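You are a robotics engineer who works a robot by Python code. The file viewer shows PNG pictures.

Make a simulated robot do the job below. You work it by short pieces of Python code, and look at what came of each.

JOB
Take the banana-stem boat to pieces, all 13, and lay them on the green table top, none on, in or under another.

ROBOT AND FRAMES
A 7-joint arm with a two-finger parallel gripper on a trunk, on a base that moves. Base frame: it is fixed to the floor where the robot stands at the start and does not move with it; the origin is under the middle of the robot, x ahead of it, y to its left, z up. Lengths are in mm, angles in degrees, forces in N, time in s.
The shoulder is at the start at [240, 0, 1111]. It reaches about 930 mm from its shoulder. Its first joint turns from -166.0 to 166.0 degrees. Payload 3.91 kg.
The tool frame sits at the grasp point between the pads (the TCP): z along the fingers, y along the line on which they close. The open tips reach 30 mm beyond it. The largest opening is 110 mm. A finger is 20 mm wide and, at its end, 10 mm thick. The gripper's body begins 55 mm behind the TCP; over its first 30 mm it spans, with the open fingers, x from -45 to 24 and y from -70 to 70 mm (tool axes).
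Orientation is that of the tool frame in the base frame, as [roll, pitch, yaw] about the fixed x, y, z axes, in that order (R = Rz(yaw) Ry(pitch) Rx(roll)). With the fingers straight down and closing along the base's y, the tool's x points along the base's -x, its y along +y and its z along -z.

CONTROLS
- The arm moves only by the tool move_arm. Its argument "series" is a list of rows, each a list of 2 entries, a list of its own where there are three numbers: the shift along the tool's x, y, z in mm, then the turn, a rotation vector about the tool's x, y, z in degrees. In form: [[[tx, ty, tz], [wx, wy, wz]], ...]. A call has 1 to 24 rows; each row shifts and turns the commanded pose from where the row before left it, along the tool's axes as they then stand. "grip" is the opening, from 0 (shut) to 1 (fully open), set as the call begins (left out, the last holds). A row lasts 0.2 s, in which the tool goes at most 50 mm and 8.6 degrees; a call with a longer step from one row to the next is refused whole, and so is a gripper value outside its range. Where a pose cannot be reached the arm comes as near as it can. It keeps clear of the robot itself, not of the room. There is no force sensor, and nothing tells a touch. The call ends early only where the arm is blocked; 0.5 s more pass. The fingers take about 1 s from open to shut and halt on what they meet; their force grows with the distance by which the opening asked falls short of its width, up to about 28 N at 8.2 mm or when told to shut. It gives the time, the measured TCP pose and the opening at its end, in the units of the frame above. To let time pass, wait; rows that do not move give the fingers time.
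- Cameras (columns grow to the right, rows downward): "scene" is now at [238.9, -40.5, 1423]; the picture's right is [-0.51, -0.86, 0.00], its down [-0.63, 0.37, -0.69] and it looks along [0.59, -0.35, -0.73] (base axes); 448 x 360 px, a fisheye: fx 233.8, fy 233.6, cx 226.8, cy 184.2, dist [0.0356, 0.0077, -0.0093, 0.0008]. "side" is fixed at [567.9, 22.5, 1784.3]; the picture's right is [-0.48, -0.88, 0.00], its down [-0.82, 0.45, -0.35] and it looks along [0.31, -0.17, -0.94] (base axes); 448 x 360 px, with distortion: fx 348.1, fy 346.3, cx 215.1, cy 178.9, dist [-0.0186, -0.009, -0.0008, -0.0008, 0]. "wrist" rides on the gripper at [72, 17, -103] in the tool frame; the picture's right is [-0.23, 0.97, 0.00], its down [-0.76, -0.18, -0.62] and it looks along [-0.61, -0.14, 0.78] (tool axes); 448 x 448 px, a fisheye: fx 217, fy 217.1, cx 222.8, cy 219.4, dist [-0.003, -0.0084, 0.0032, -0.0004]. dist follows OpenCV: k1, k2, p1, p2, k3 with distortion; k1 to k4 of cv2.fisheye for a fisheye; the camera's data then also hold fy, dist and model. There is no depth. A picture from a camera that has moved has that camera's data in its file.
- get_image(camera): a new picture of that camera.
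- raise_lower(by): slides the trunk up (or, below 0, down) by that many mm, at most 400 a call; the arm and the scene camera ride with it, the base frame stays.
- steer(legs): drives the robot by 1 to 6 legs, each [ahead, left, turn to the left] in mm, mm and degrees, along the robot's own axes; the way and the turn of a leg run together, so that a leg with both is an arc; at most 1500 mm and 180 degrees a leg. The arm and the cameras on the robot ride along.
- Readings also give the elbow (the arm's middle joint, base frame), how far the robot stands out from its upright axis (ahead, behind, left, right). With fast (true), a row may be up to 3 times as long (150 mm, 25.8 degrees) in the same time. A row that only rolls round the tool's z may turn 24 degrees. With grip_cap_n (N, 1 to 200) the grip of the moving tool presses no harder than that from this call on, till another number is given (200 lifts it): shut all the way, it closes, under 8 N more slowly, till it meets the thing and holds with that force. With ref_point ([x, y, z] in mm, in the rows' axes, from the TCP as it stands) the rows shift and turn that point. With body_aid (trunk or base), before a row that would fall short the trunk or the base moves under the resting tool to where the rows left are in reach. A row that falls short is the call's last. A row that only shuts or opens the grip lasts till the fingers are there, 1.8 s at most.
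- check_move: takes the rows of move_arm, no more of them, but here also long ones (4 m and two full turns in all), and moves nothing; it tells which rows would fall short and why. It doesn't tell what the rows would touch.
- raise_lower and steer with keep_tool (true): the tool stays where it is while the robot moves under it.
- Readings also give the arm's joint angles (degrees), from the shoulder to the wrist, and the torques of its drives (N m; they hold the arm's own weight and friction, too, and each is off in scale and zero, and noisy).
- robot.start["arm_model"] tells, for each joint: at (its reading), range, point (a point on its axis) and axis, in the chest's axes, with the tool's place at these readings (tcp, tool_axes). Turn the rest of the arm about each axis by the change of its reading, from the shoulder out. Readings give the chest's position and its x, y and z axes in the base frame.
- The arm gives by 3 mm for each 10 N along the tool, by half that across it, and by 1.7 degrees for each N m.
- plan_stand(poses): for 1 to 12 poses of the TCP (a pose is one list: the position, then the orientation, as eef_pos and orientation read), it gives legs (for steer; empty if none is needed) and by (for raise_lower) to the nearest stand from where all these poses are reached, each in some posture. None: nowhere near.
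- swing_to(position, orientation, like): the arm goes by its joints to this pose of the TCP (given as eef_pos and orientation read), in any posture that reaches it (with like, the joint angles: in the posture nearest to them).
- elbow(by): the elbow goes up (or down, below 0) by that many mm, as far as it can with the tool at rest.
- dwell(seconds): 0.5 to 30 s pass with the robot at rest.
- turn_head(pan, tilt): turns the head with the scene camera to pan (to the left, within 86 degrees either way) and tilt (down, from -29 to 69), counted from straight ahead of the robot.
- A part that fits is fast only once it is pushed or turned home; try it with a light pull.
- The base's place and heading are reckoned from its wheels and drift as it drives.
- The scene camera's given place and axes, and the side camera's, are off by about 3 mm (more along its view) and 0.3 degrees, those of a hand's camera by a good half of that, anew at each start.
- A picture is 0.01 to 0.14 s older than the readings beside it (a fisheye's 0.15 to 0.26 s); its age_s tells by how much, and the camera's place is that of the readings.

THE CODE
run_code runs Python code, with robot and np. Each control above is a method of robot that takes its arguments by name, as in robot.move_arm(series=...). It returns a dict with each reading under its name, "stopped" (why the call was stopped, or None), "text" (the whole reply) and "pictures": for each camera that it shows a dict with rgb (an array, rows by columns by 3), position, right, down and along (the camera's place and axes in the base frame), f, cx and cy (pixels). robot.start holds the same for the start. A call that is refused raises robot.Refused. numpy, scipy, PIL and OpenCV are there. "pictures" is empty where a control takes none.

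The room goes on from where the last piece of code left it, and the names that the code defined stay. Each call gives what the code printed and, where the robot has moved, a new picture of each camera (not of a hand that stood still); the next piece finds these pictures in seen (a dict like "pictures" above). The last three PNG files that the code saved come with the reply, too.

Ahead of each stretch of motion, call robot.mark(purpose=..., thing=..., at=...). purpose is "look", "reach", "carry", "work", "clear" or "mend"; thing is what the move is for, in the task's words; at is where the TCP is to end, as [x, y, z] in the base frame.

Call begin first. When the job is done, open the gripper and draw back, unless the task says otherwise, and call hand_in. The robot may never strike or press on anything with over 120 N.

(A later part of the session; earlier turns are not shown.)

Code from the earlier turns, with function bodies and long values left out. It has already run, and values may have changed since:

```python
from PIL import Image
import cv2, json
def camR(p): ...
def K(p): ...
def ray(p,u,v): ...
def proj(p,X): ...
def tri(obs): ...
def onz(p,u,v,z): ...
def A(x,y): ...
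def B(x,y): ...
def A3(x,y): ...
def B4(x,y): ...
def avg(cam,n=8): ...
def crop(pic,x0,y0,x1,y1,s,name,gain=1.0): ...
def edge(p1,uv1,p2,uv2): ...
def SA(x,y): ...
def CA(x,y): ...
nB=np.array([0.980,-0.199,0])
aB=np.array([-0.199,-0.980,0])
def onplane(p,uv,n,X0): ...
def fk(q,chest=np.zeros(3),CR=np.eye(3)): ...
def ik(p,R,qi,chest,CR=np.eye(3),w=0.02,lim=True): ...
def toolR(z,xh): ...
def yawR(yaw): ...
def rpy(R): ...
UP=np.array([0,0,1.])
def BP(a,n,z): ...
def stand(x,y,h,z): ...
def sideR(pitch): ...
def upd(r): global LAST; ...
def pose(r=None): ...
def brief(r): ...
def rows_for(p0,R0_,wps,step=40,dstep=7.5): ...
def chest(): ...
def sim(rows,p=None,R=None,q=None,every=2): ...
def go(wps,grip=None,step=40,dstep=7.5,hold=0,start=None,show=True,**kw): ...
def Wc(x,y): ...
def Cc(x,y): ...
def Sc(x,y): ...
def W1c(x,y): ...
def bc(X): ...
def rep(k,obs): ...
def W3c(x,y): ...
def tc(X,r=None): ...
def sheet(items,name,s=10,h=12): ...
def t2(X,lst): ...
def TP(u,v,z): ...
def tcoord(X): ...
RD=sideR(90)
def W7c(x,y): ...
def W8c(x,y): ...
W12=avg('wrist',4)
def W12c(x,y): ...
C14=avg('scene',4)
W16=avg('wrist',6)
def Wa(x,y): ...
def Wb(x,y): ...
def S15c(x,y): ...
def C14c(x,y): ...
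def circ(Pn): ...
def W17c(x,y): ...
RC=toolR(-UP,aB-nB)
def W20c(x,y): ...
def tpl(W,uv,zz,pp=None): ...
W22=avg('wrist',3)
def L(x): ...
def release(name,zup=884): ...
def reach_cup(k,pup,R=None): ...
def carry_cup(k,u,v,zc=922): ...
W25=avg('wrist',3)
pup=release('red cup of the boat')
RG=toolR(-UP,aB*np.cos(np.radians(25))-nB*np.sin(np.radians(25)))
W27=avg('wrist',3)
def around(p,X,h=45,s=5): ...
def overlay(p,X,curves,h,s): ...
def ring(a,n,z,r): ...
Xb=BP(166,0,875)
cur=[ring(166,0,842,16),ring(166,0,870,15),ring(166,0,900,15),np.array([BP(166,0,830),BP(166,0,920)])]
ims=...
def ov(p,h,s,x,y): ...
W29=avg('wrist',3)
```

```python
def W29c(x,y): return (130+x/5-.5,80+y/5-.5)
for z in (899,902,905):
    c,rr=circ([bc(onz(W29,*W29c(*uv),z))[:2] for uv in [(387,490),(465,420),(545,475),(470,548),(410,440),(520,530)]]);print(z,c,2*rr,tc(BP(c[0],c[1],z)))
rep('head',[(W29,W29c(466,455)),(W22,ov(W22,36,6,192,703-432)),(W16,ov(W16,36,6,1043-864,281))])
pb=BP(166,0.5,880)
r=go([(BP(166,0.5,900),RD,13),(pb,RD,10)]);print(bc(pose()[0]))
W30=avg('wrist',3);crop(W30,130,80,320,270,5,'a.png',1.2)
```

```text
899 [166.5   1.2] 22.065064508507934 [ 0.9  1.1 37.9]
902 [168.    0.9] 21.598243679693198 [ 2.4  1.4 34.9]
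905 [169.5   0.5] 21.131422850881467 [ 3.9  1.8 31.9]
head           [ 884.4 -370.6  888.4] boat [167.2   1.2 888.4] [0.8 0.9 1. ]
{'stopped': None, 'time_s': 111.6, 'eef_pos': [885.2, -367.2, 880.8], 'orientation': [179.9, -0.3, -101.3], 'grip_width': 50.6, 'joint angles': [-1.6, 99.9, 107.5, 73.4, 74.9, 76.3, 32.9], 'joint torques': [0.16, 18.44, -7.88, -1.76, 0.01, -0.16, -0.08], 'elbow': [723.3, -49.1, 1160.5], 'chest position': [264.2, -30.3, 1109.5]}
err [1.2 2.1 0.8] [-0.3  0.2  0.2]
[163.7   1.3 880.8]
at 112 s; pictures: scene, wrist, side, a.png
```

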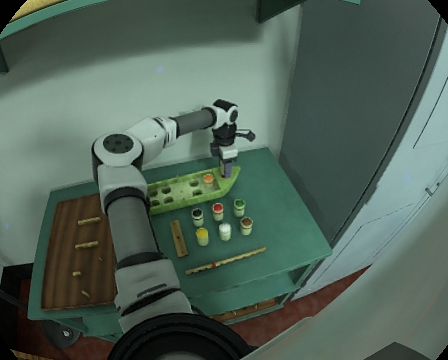

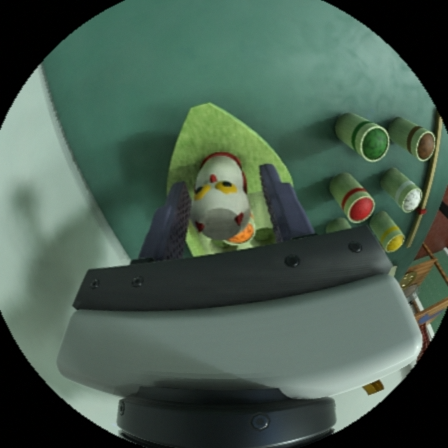

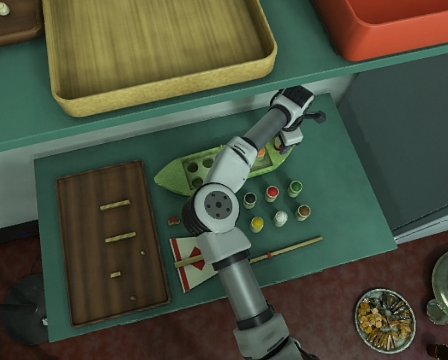

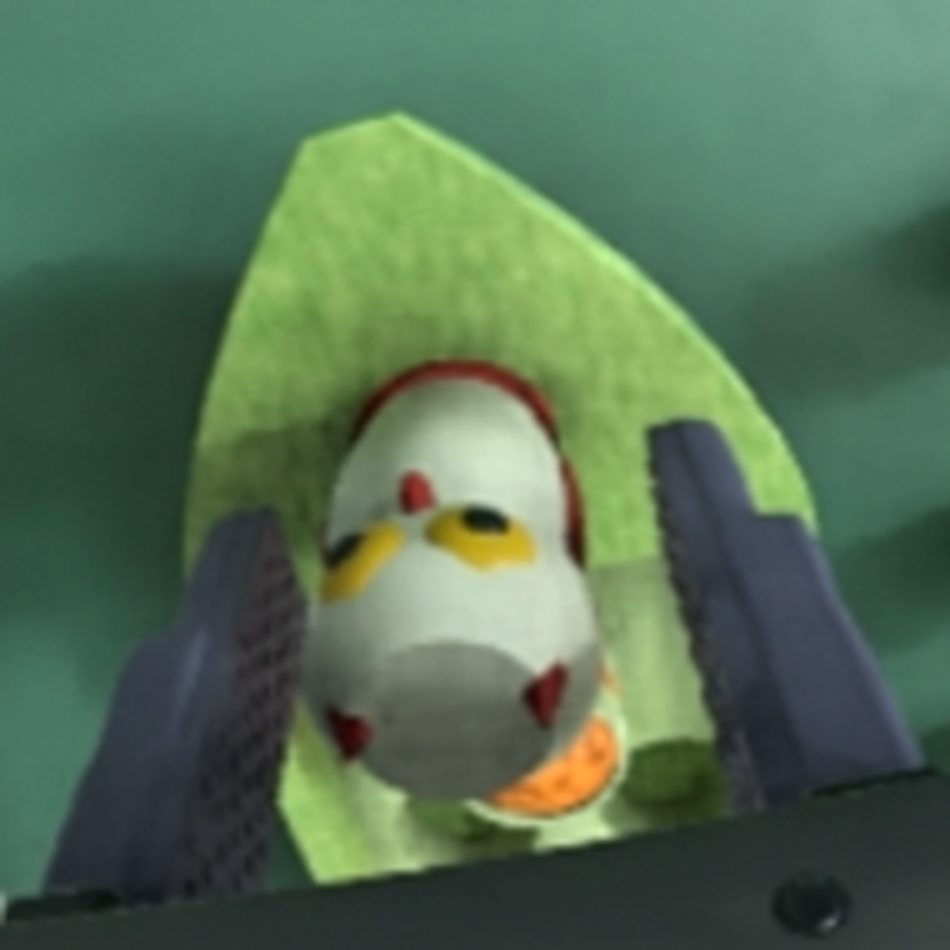

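```python
r=go([],grip=0.235,hold=1)
robot.mark(purpose='work',thing='bird figure of the boat',at=L(pb+UP*35))
r=go([(pb+UP*12,RD,3),(pb+UP*26,RD,7)])
W31=avg('wrist',3);C31=avg('scene',4);crop(W31,130,80,320,270,5,'a.png',1.2);crop(C31,180,130,270,220,10,'b.png',1.2)
```

```text
{'stopped': None, 'time_s': 112.6, 'eef_pos': [884.8, -367.0, 880.3], 'orientation': [180.0, -0.3, -101.3], 'grip_width': 32.2, 'joint angles': [-1.6, 99.9, 107.5, 73.2, 74.9, 76.3, 33.0], 'joint torques': [0.14, 18.15, -7.73, -1.79, -0.03, -0.05, -0.07], 'elbow': [724.7, -52.6, 1160.2], 'chest position': [264.2, -30.3, 1109.5]}
err [0.8 2.3 0.3] [-0.3  0.1  0.2]
{'stopped': None, 'time_s': 114.2, 'eef_pos': [885.1, -367.5, 907.0], 'orientation': [180.0, -0.3, -101.3], 'grip_width': 32.2, 'joint angles': [-1.8, 101.8, 106.0, 73.0, 73.6, 78.3, 33.4], 'joint torques': [0.22, 18.37, -7.9, -1.9, -0.13, 0.02, -0.08], 'elbow': [720.8, -52.3, 1174.5], 'chest position': [264.2, -30.3, 1109.5]}
err [1.1 1.8 1. ] [-0.3  0.1  0.2]
at 114 s; pictures: scene, wrist, side, a.png, b.png
```

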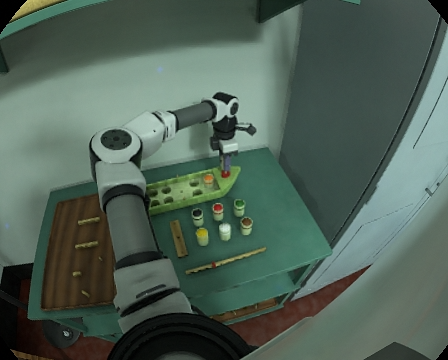

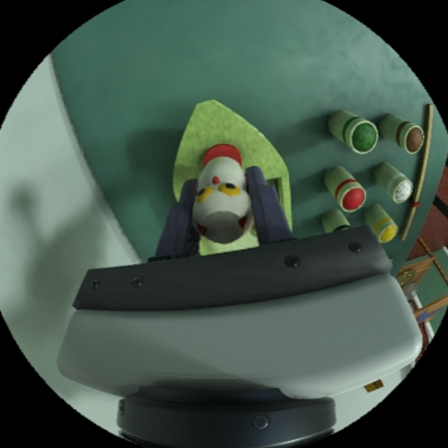

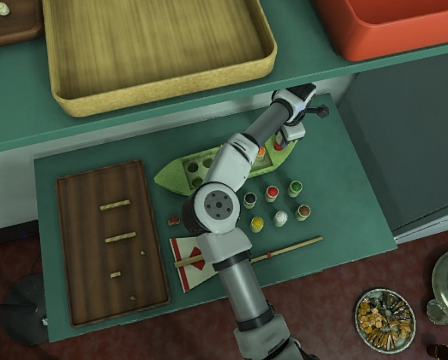

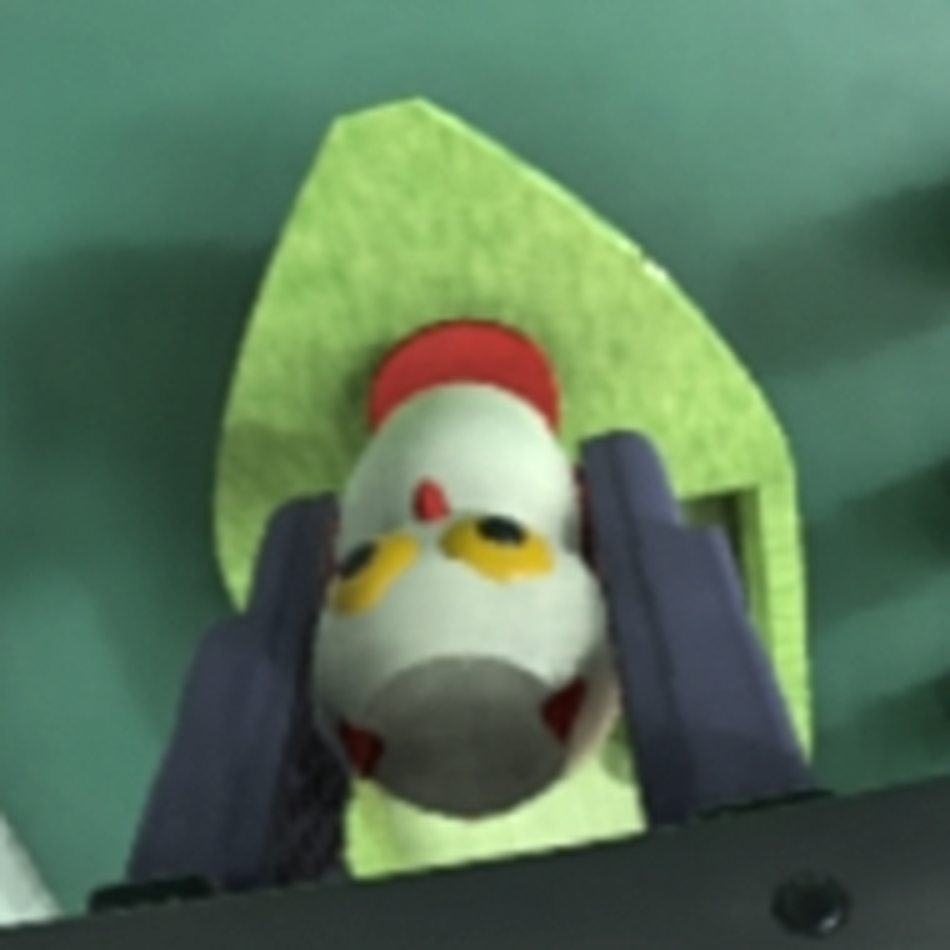

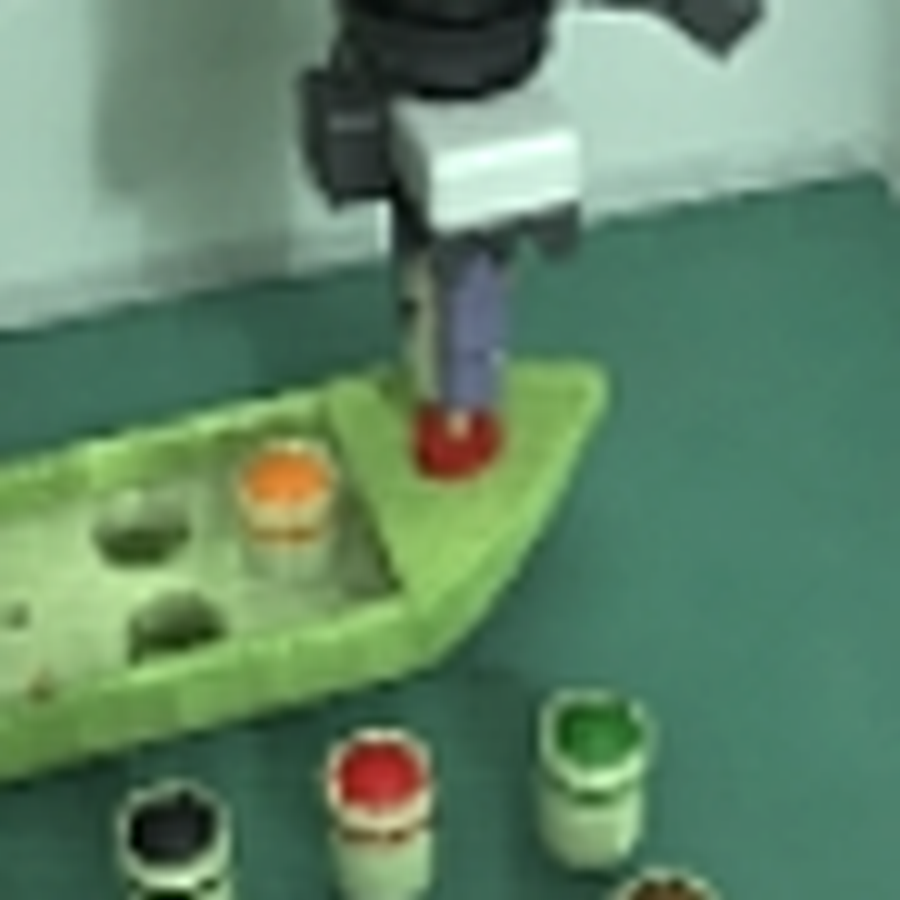

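```python
for z in (834,837,840,843):
    c,rr=circ([bc(onz(W31,*W29c(*uv),z))[:2] for uv in [(368,415),(385,362),(425,333),(470,323),(520,338),(552,380),(557,420)]]);print(z,c,2*rr)
X=onplane(C31,(180+458/10-.5,130+432/10-.5),nB,BP(166.5,1,0));print(bc(X))
p,R=pose()
for zz in (34,37,40,43):
    c,rr=circ([tpl(W31,W29c(*uv),zz)[:2] for uv in [(372,435),(410,398),(462,383),(510,393),(550,425)]]);print('body',zz,c,2*rr)
```

```text
834 [163.    1.7] 33.05065500694603
837 [164.2   1.4] 32.486329651108264
840 [165.5   1.1] 31.92200429526851
843 [166.7   0.8] 31.357678939429455
[164.9   1.  844.5]
body 34 [5.2 1.3] 28.600899929574265
body 37 [3.8 1. ] 29.230314953548174
body 40 [2.3 0.6] 29.85972997752219
body 43 [0.8 0.3] 30.489145001495885
at 114 s; pictures: none, as the robot has not moved
```

```python
robot.mark(purpose='carry',thing='bird figure of the boat',at=L(TP(738,228,822)))
r=go([(BP(166,0.5,930),RD,12),(TP(915,162,936),yawR(252),40,8),(TP(755,224,900),RC,36,8),(TP(738,228,868),RC,36),(TP(738,228,832),RC,18),(TP(738,228,820.5),RC,3)])
W32=avg('wrist',3);C32=avg('scene',4);S32=avg('side',4);crop(W32,130,80,320,270,4,'a.png',1.3);crop(C32,170,130,310,280,7,'b.png',1.2);crop(S32,150,105,305,205,8,'c.png',1.3)
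```

```text
{'stopped': None, 'time_s': 117.7, 'eef_pos': [660.4, -400.8, 819.2], 'orientation': [-179.9, -0.2, -146.2], 'grip_width': 32.2, 'joint angles': [0.9, 98.5, 109.2, 107.5, 87.3, 69.0, 40.0], 'joint torques': [-0.4, 14.5, -8.49, -0.16, -0.07, -0.04, -0.09], 'elbow': [721.6, -69.4, 1150.8], 'chest position': [264.2, -30.3, 1109.5]}
err [ 0.7  1.  -1.3] [-0.2  0.1  0.3]
at 118 s; pictures: scene, wrist, side, a.png, b.png, c.png
```

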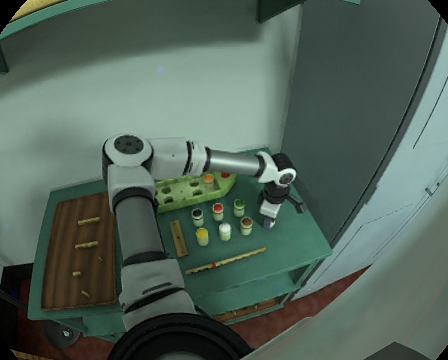

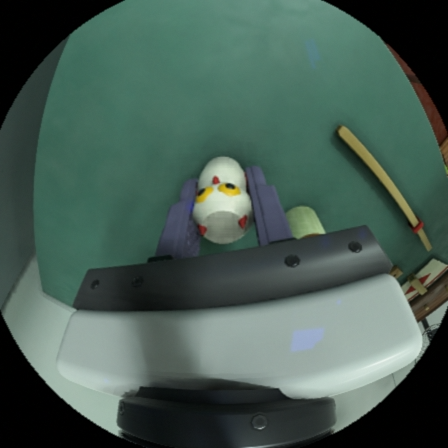

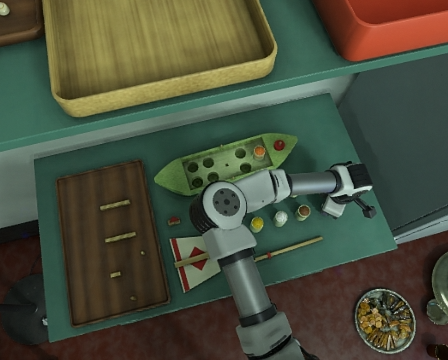

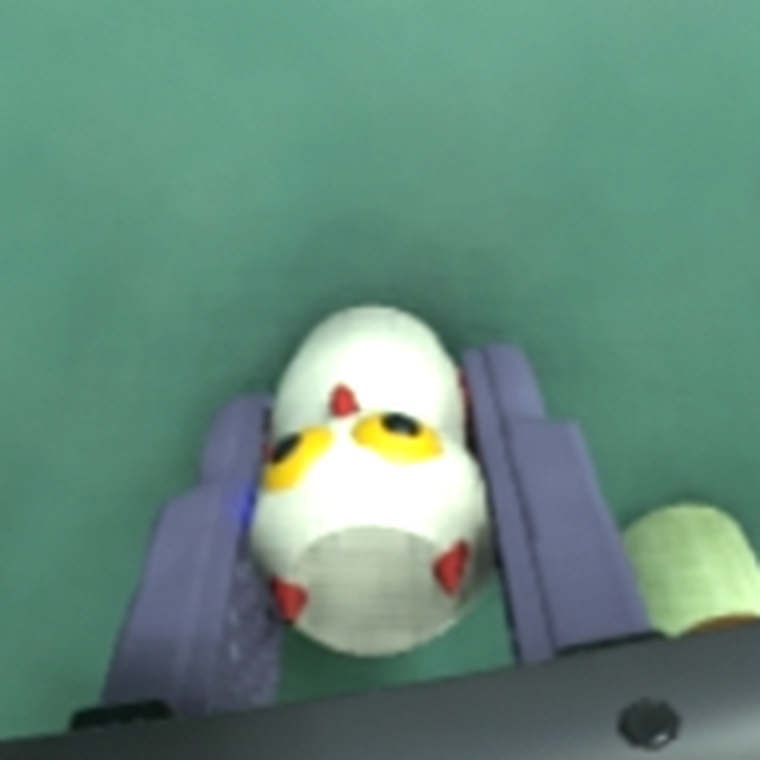

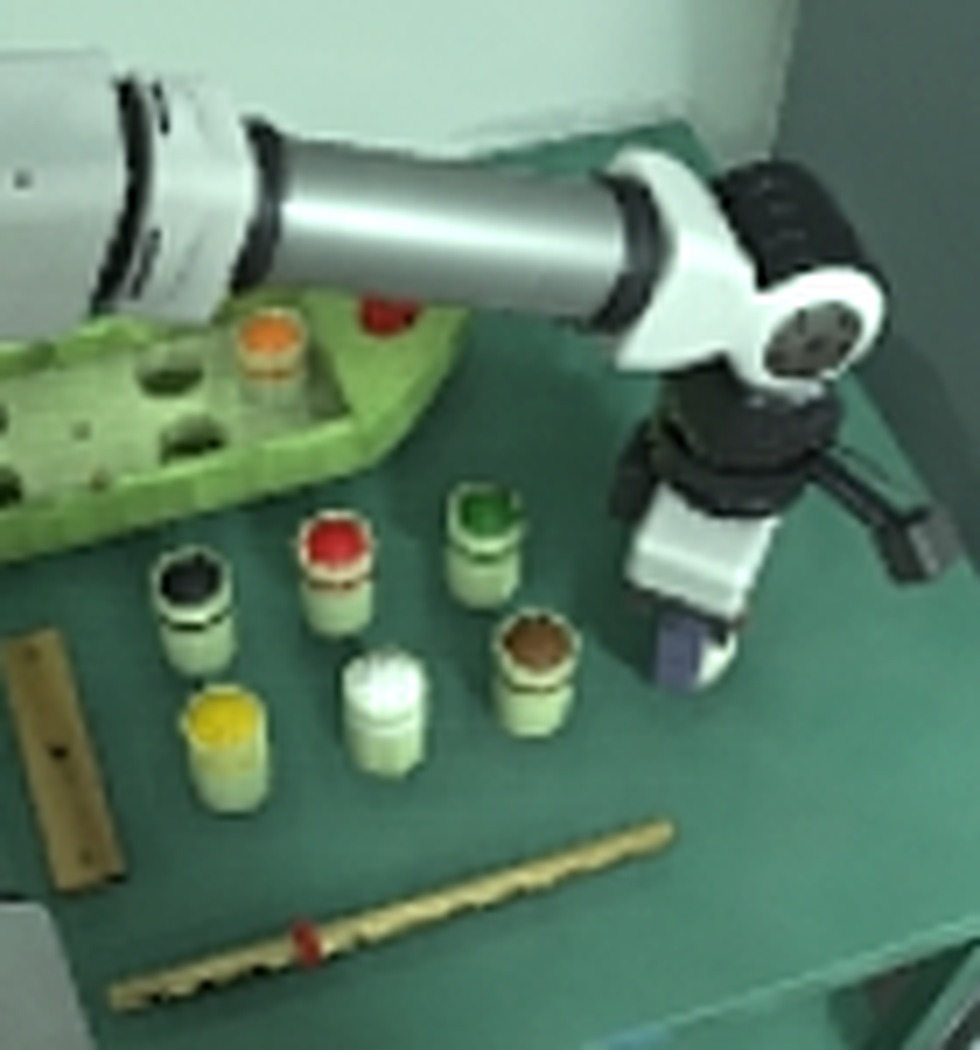

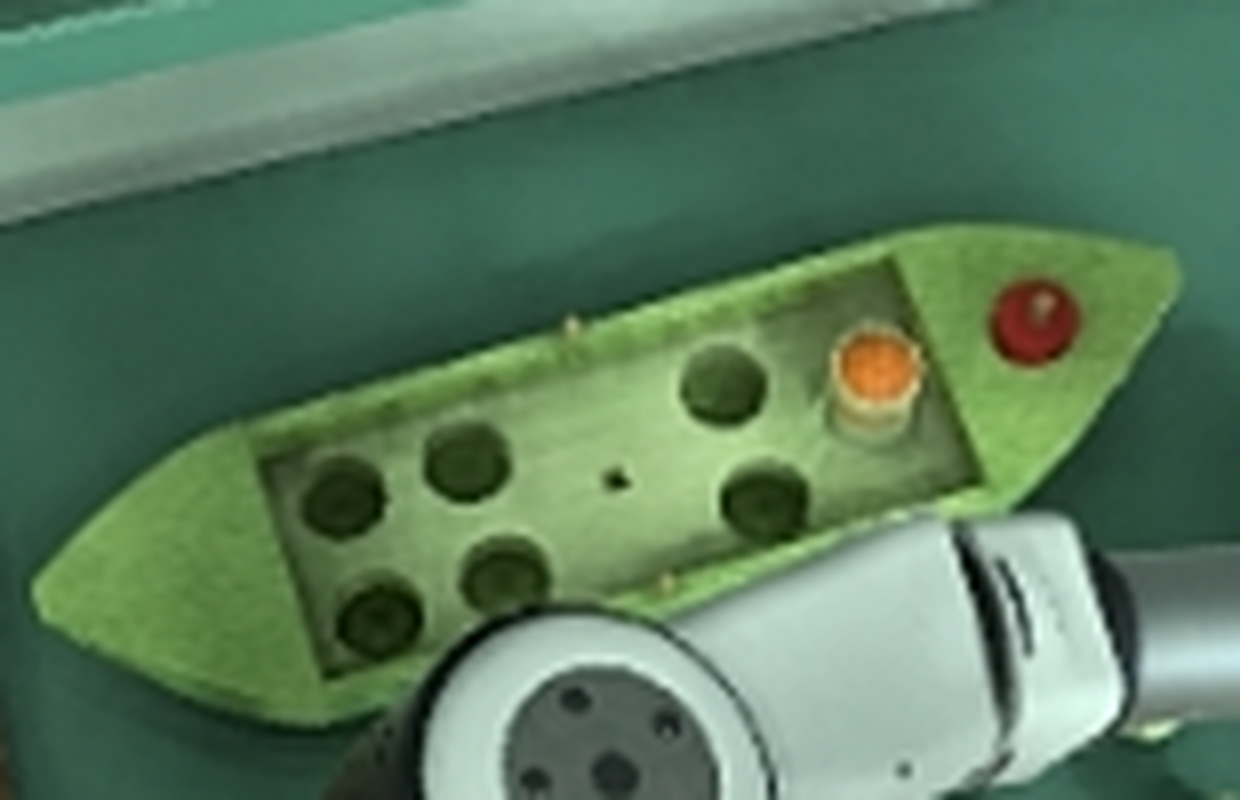

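```python
r=go([(TP(738,228,817),RC,1.8)])
W33=avg('wrist',3);crop(W33,130,80,320,270,4,'a.png',1.3)
```

```text
{'stopped': None, 'time_s': 118.3, 'eef_pos': [660.5, -400.8, 819.1], 'orientation': [-179.9, -0.2, -146.2], 'grip_width': 32.2, 'joint angles': [0.9, 98.4, 109.3, 107.4, 87.3, 69.0, 40.0], 'joint torques': [0.74, 11.82, -5.76, -0.43, -0.04, -0.19, -0.05], 'elbow': [721.6, -69.4, 1150.8], 'chest position': [263.8, -30.0, 1109.8]}
err [0.8 1.  2.1] [-0.2  0.1  0.3]
at 118 s; pictures: scene, wrist, side, a.png
```

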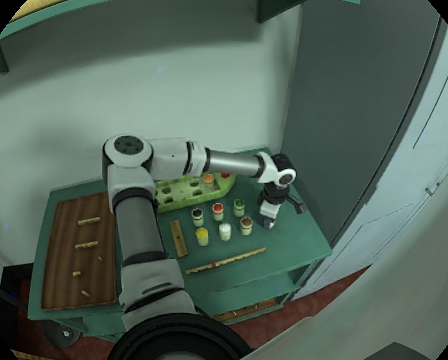

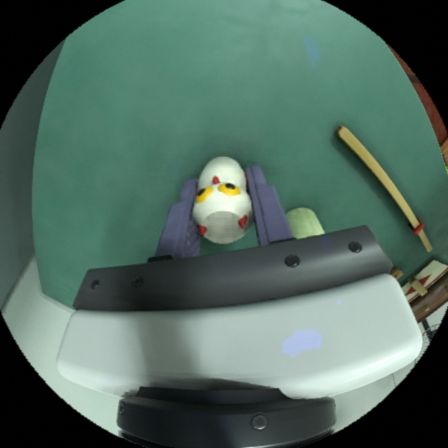

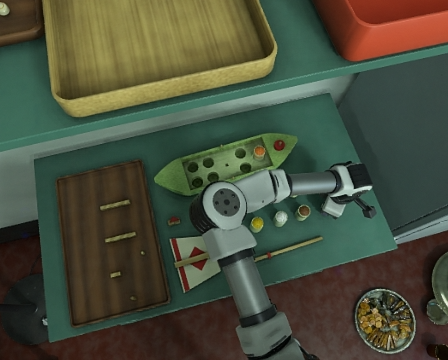

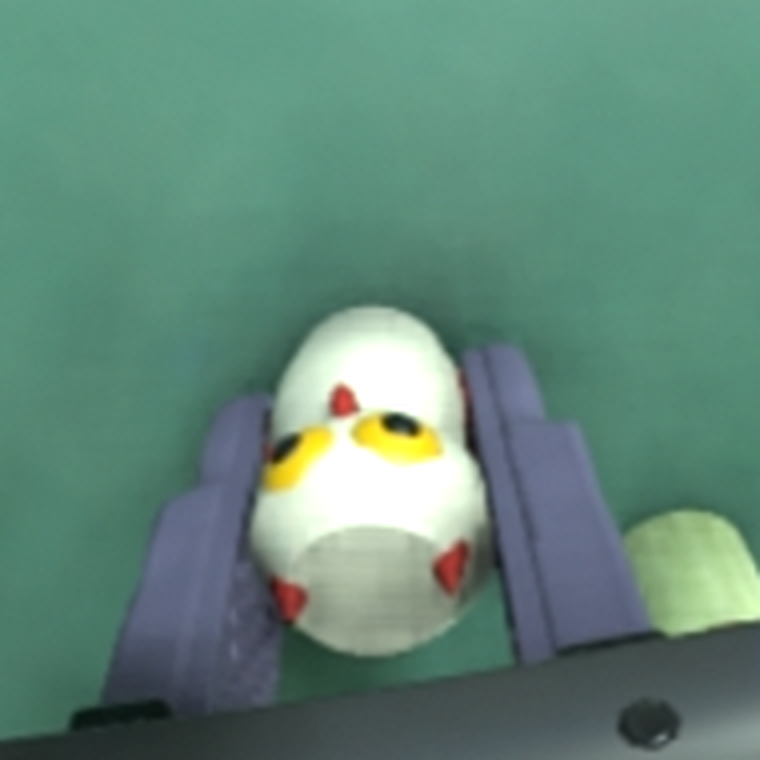

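```python
pup=release('bird figure of the boat',zup=894)
r=reach_cup('orange',pup,RG)
W34=avg('wrist',3);crop(W34,40,0,440,270,3,'a.png',1.3)
```

```text
at orange [102.4  -0.8 856.3] None [-0.28, 17.56, -7.85, -1.0, 0.06, -0.1, -0.15]
at 123 s; pictures: scene, wrist, side, a.png
```

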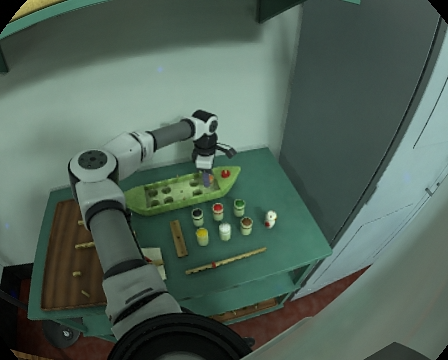

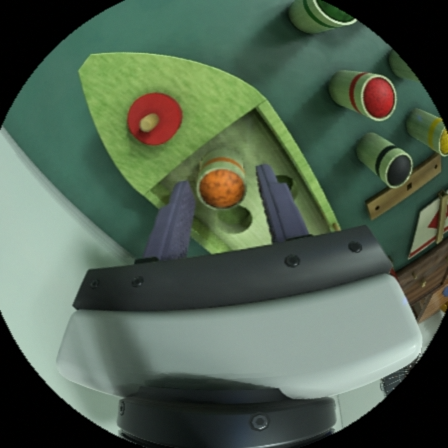

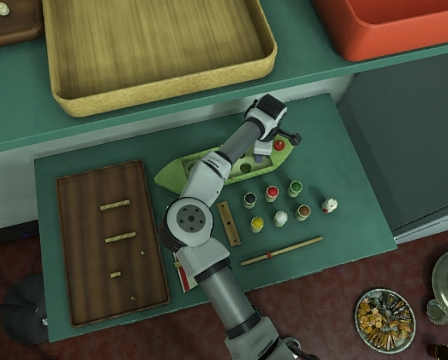

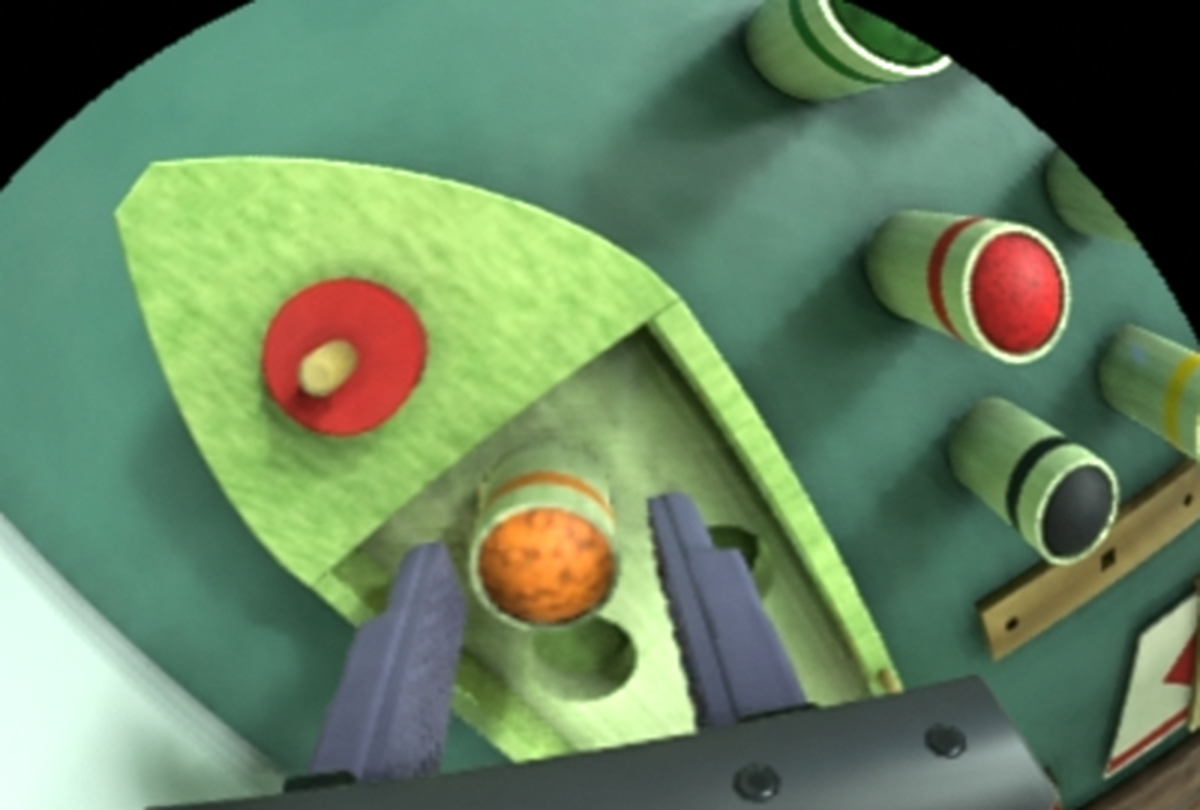

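```python
ZP=848.7
RC_old=RC;RC=RG
r=carry_cup('orange',812,222,zc=926)
RC=RC_old
W35=avg('wrist',3);crop(W35,40,0,440,270,3,'a.png',1.3)
```

```text
grip 32.9
set orange [813.2 222.2 851.1] None 32.9 [0.81, 14.18, -7.05, -0.49, 0.07, -0.18, -0.19]
at 128 s; pictures: scene, wrist, side, a.png
```

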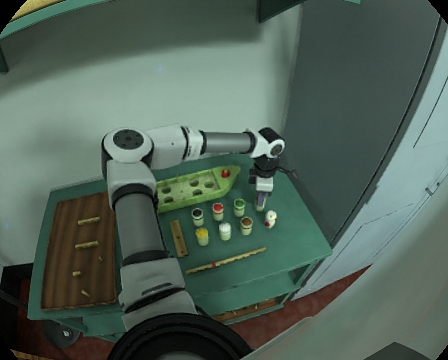

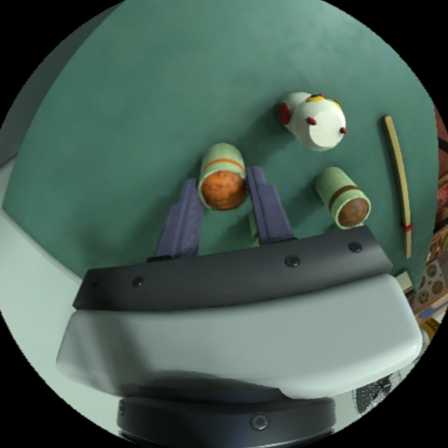

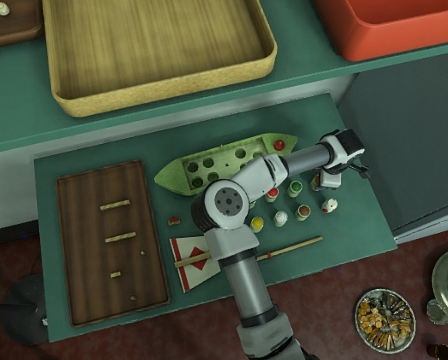

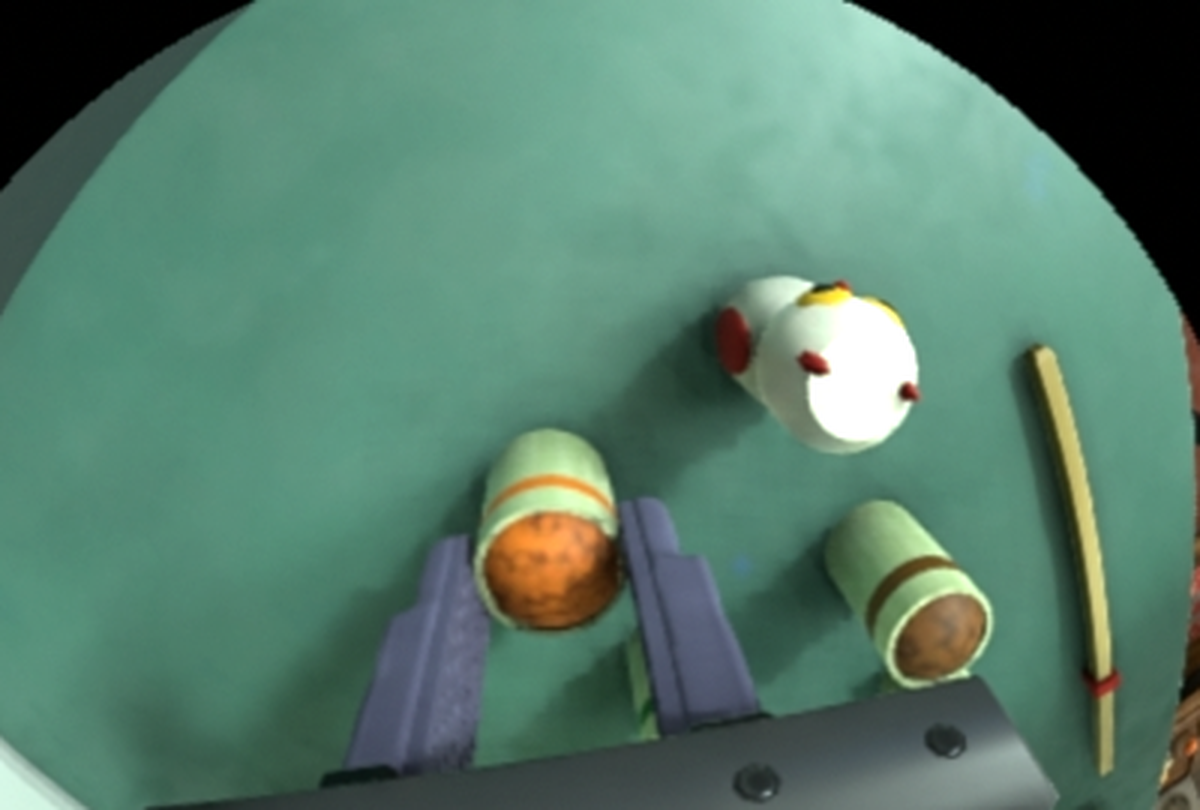

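```python
robot.mark(purpose='clear',thing='orange cup of the boat',at=L(TP(720,170,1030)))
r=go([],grip=0.46,hold=1,show=False)
r=go([(TP(812,222,905),RG,20)],show=False)
r=go([(TP(800,215,945),RG,35),(TP(720,170,1030),RG,35)],grip=1.0)
Wf=avg('wrist',3);Cf=avg('scene',4);Sf=avg('side',4)
crop(Cf,20,130,340,330,4,'a.png',1.2);crop(Sf,30,90,410,345,3,'b.png',1.3);crop(Wf,0,0,448,300,3,'c.png',1.2)
```

```text
{'stopped': None, 'time_s': 131.3, 'eef_pos': [657.4, -344.9, 1032.7], 'orientation': [-179.7, 0.0, -126.0], 'grip_width': 109.9, 'joint angles': [-13.5, 110.0, 83.1, 114.9, 69.1, 87.4, 24.1], 'joint torques': [0.45, 11.63, -7.6, -2.48, -0.1, 0.04, -0.05], 'elbow': [701.4, 15.9, 1240.1], 'chest position': [264.5, -29.6, 1113.0]}
err [ 1.  -3.8  2.7] [-0.2 -0.2  0.5]
at 131 s; pictures: scene, wrist, side, a.png, b.png, c.png
```

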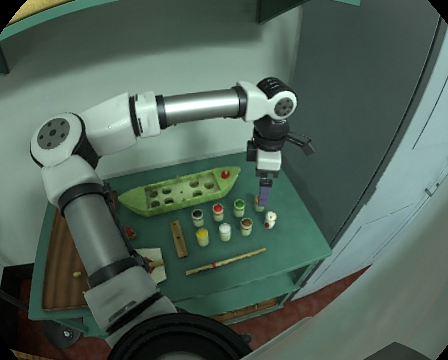

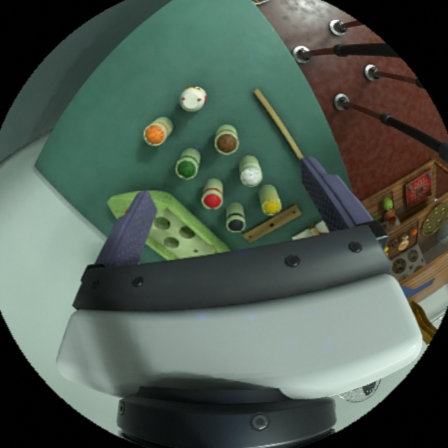

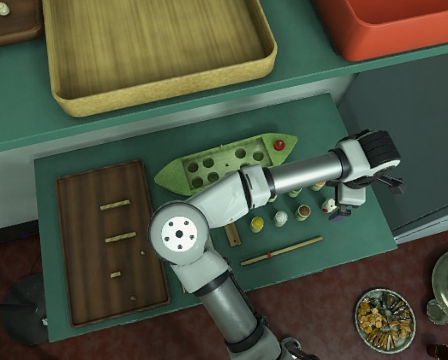

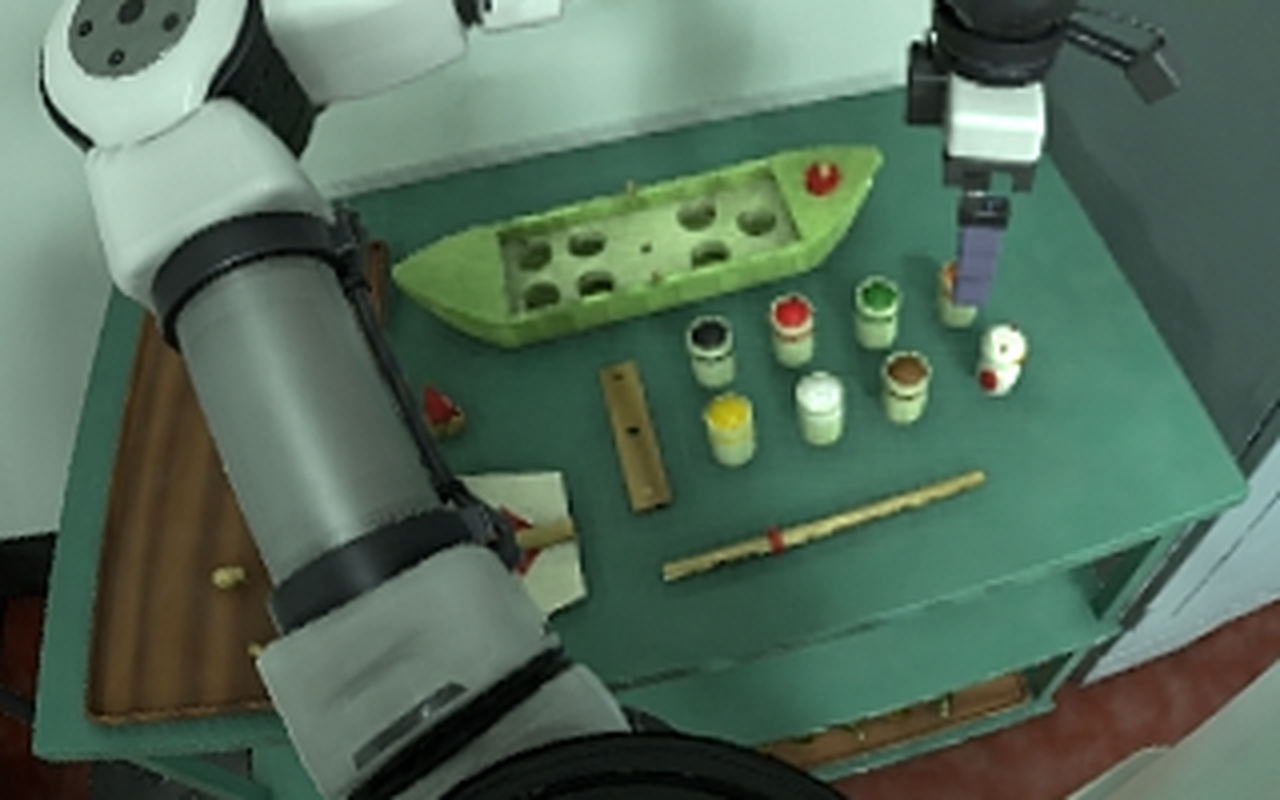

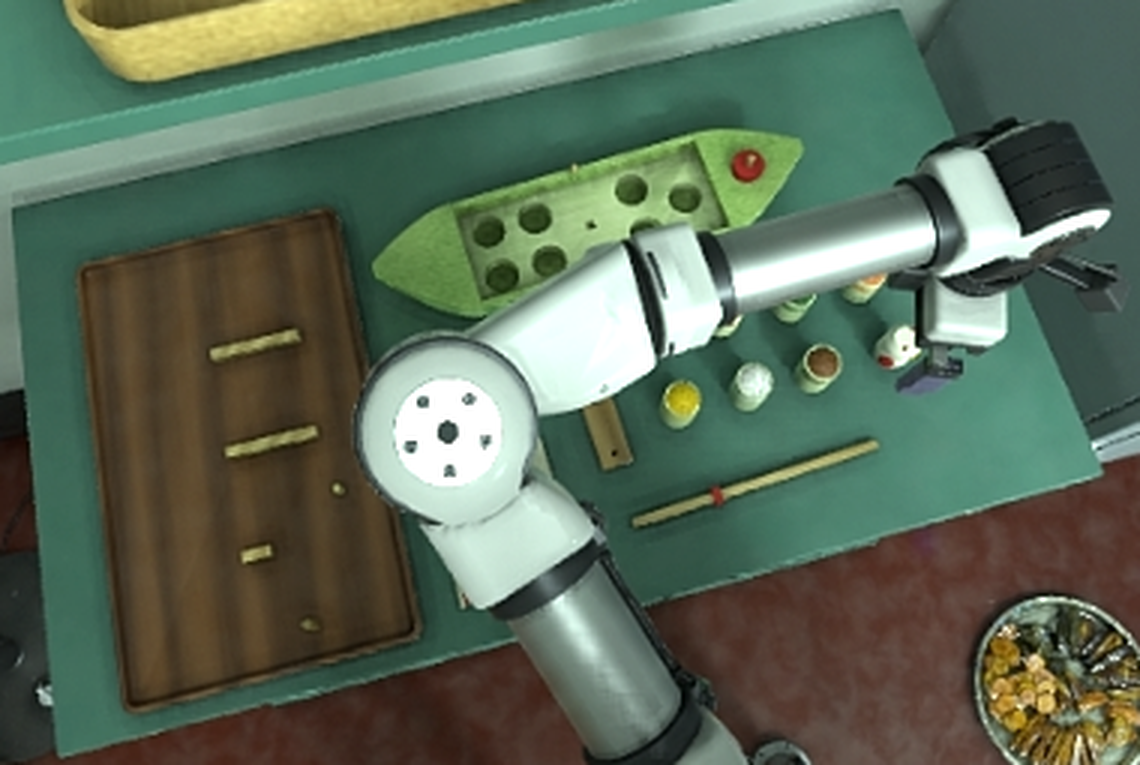

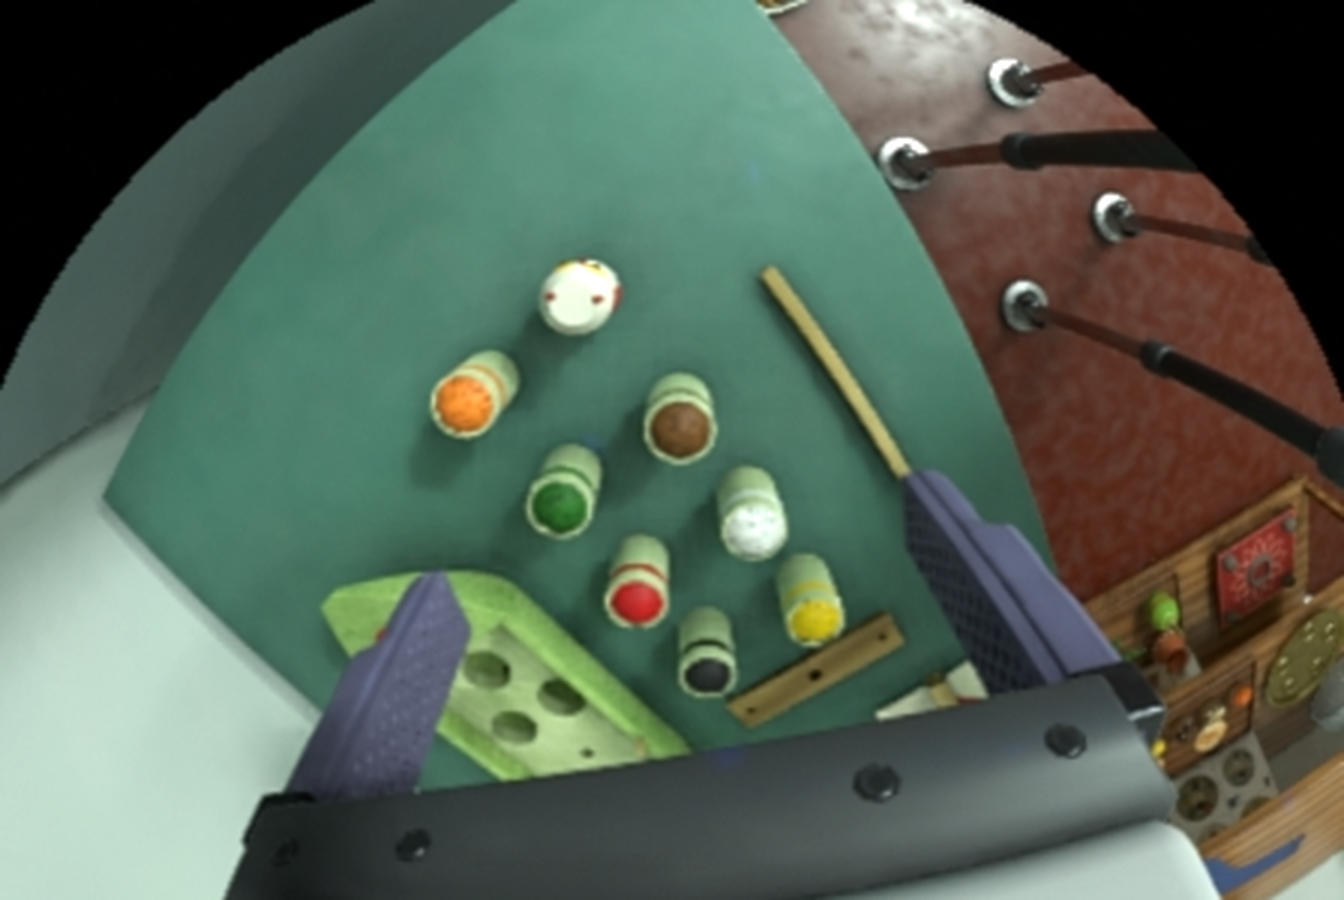

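Request:
hand_in()

```text
Handed in.
```

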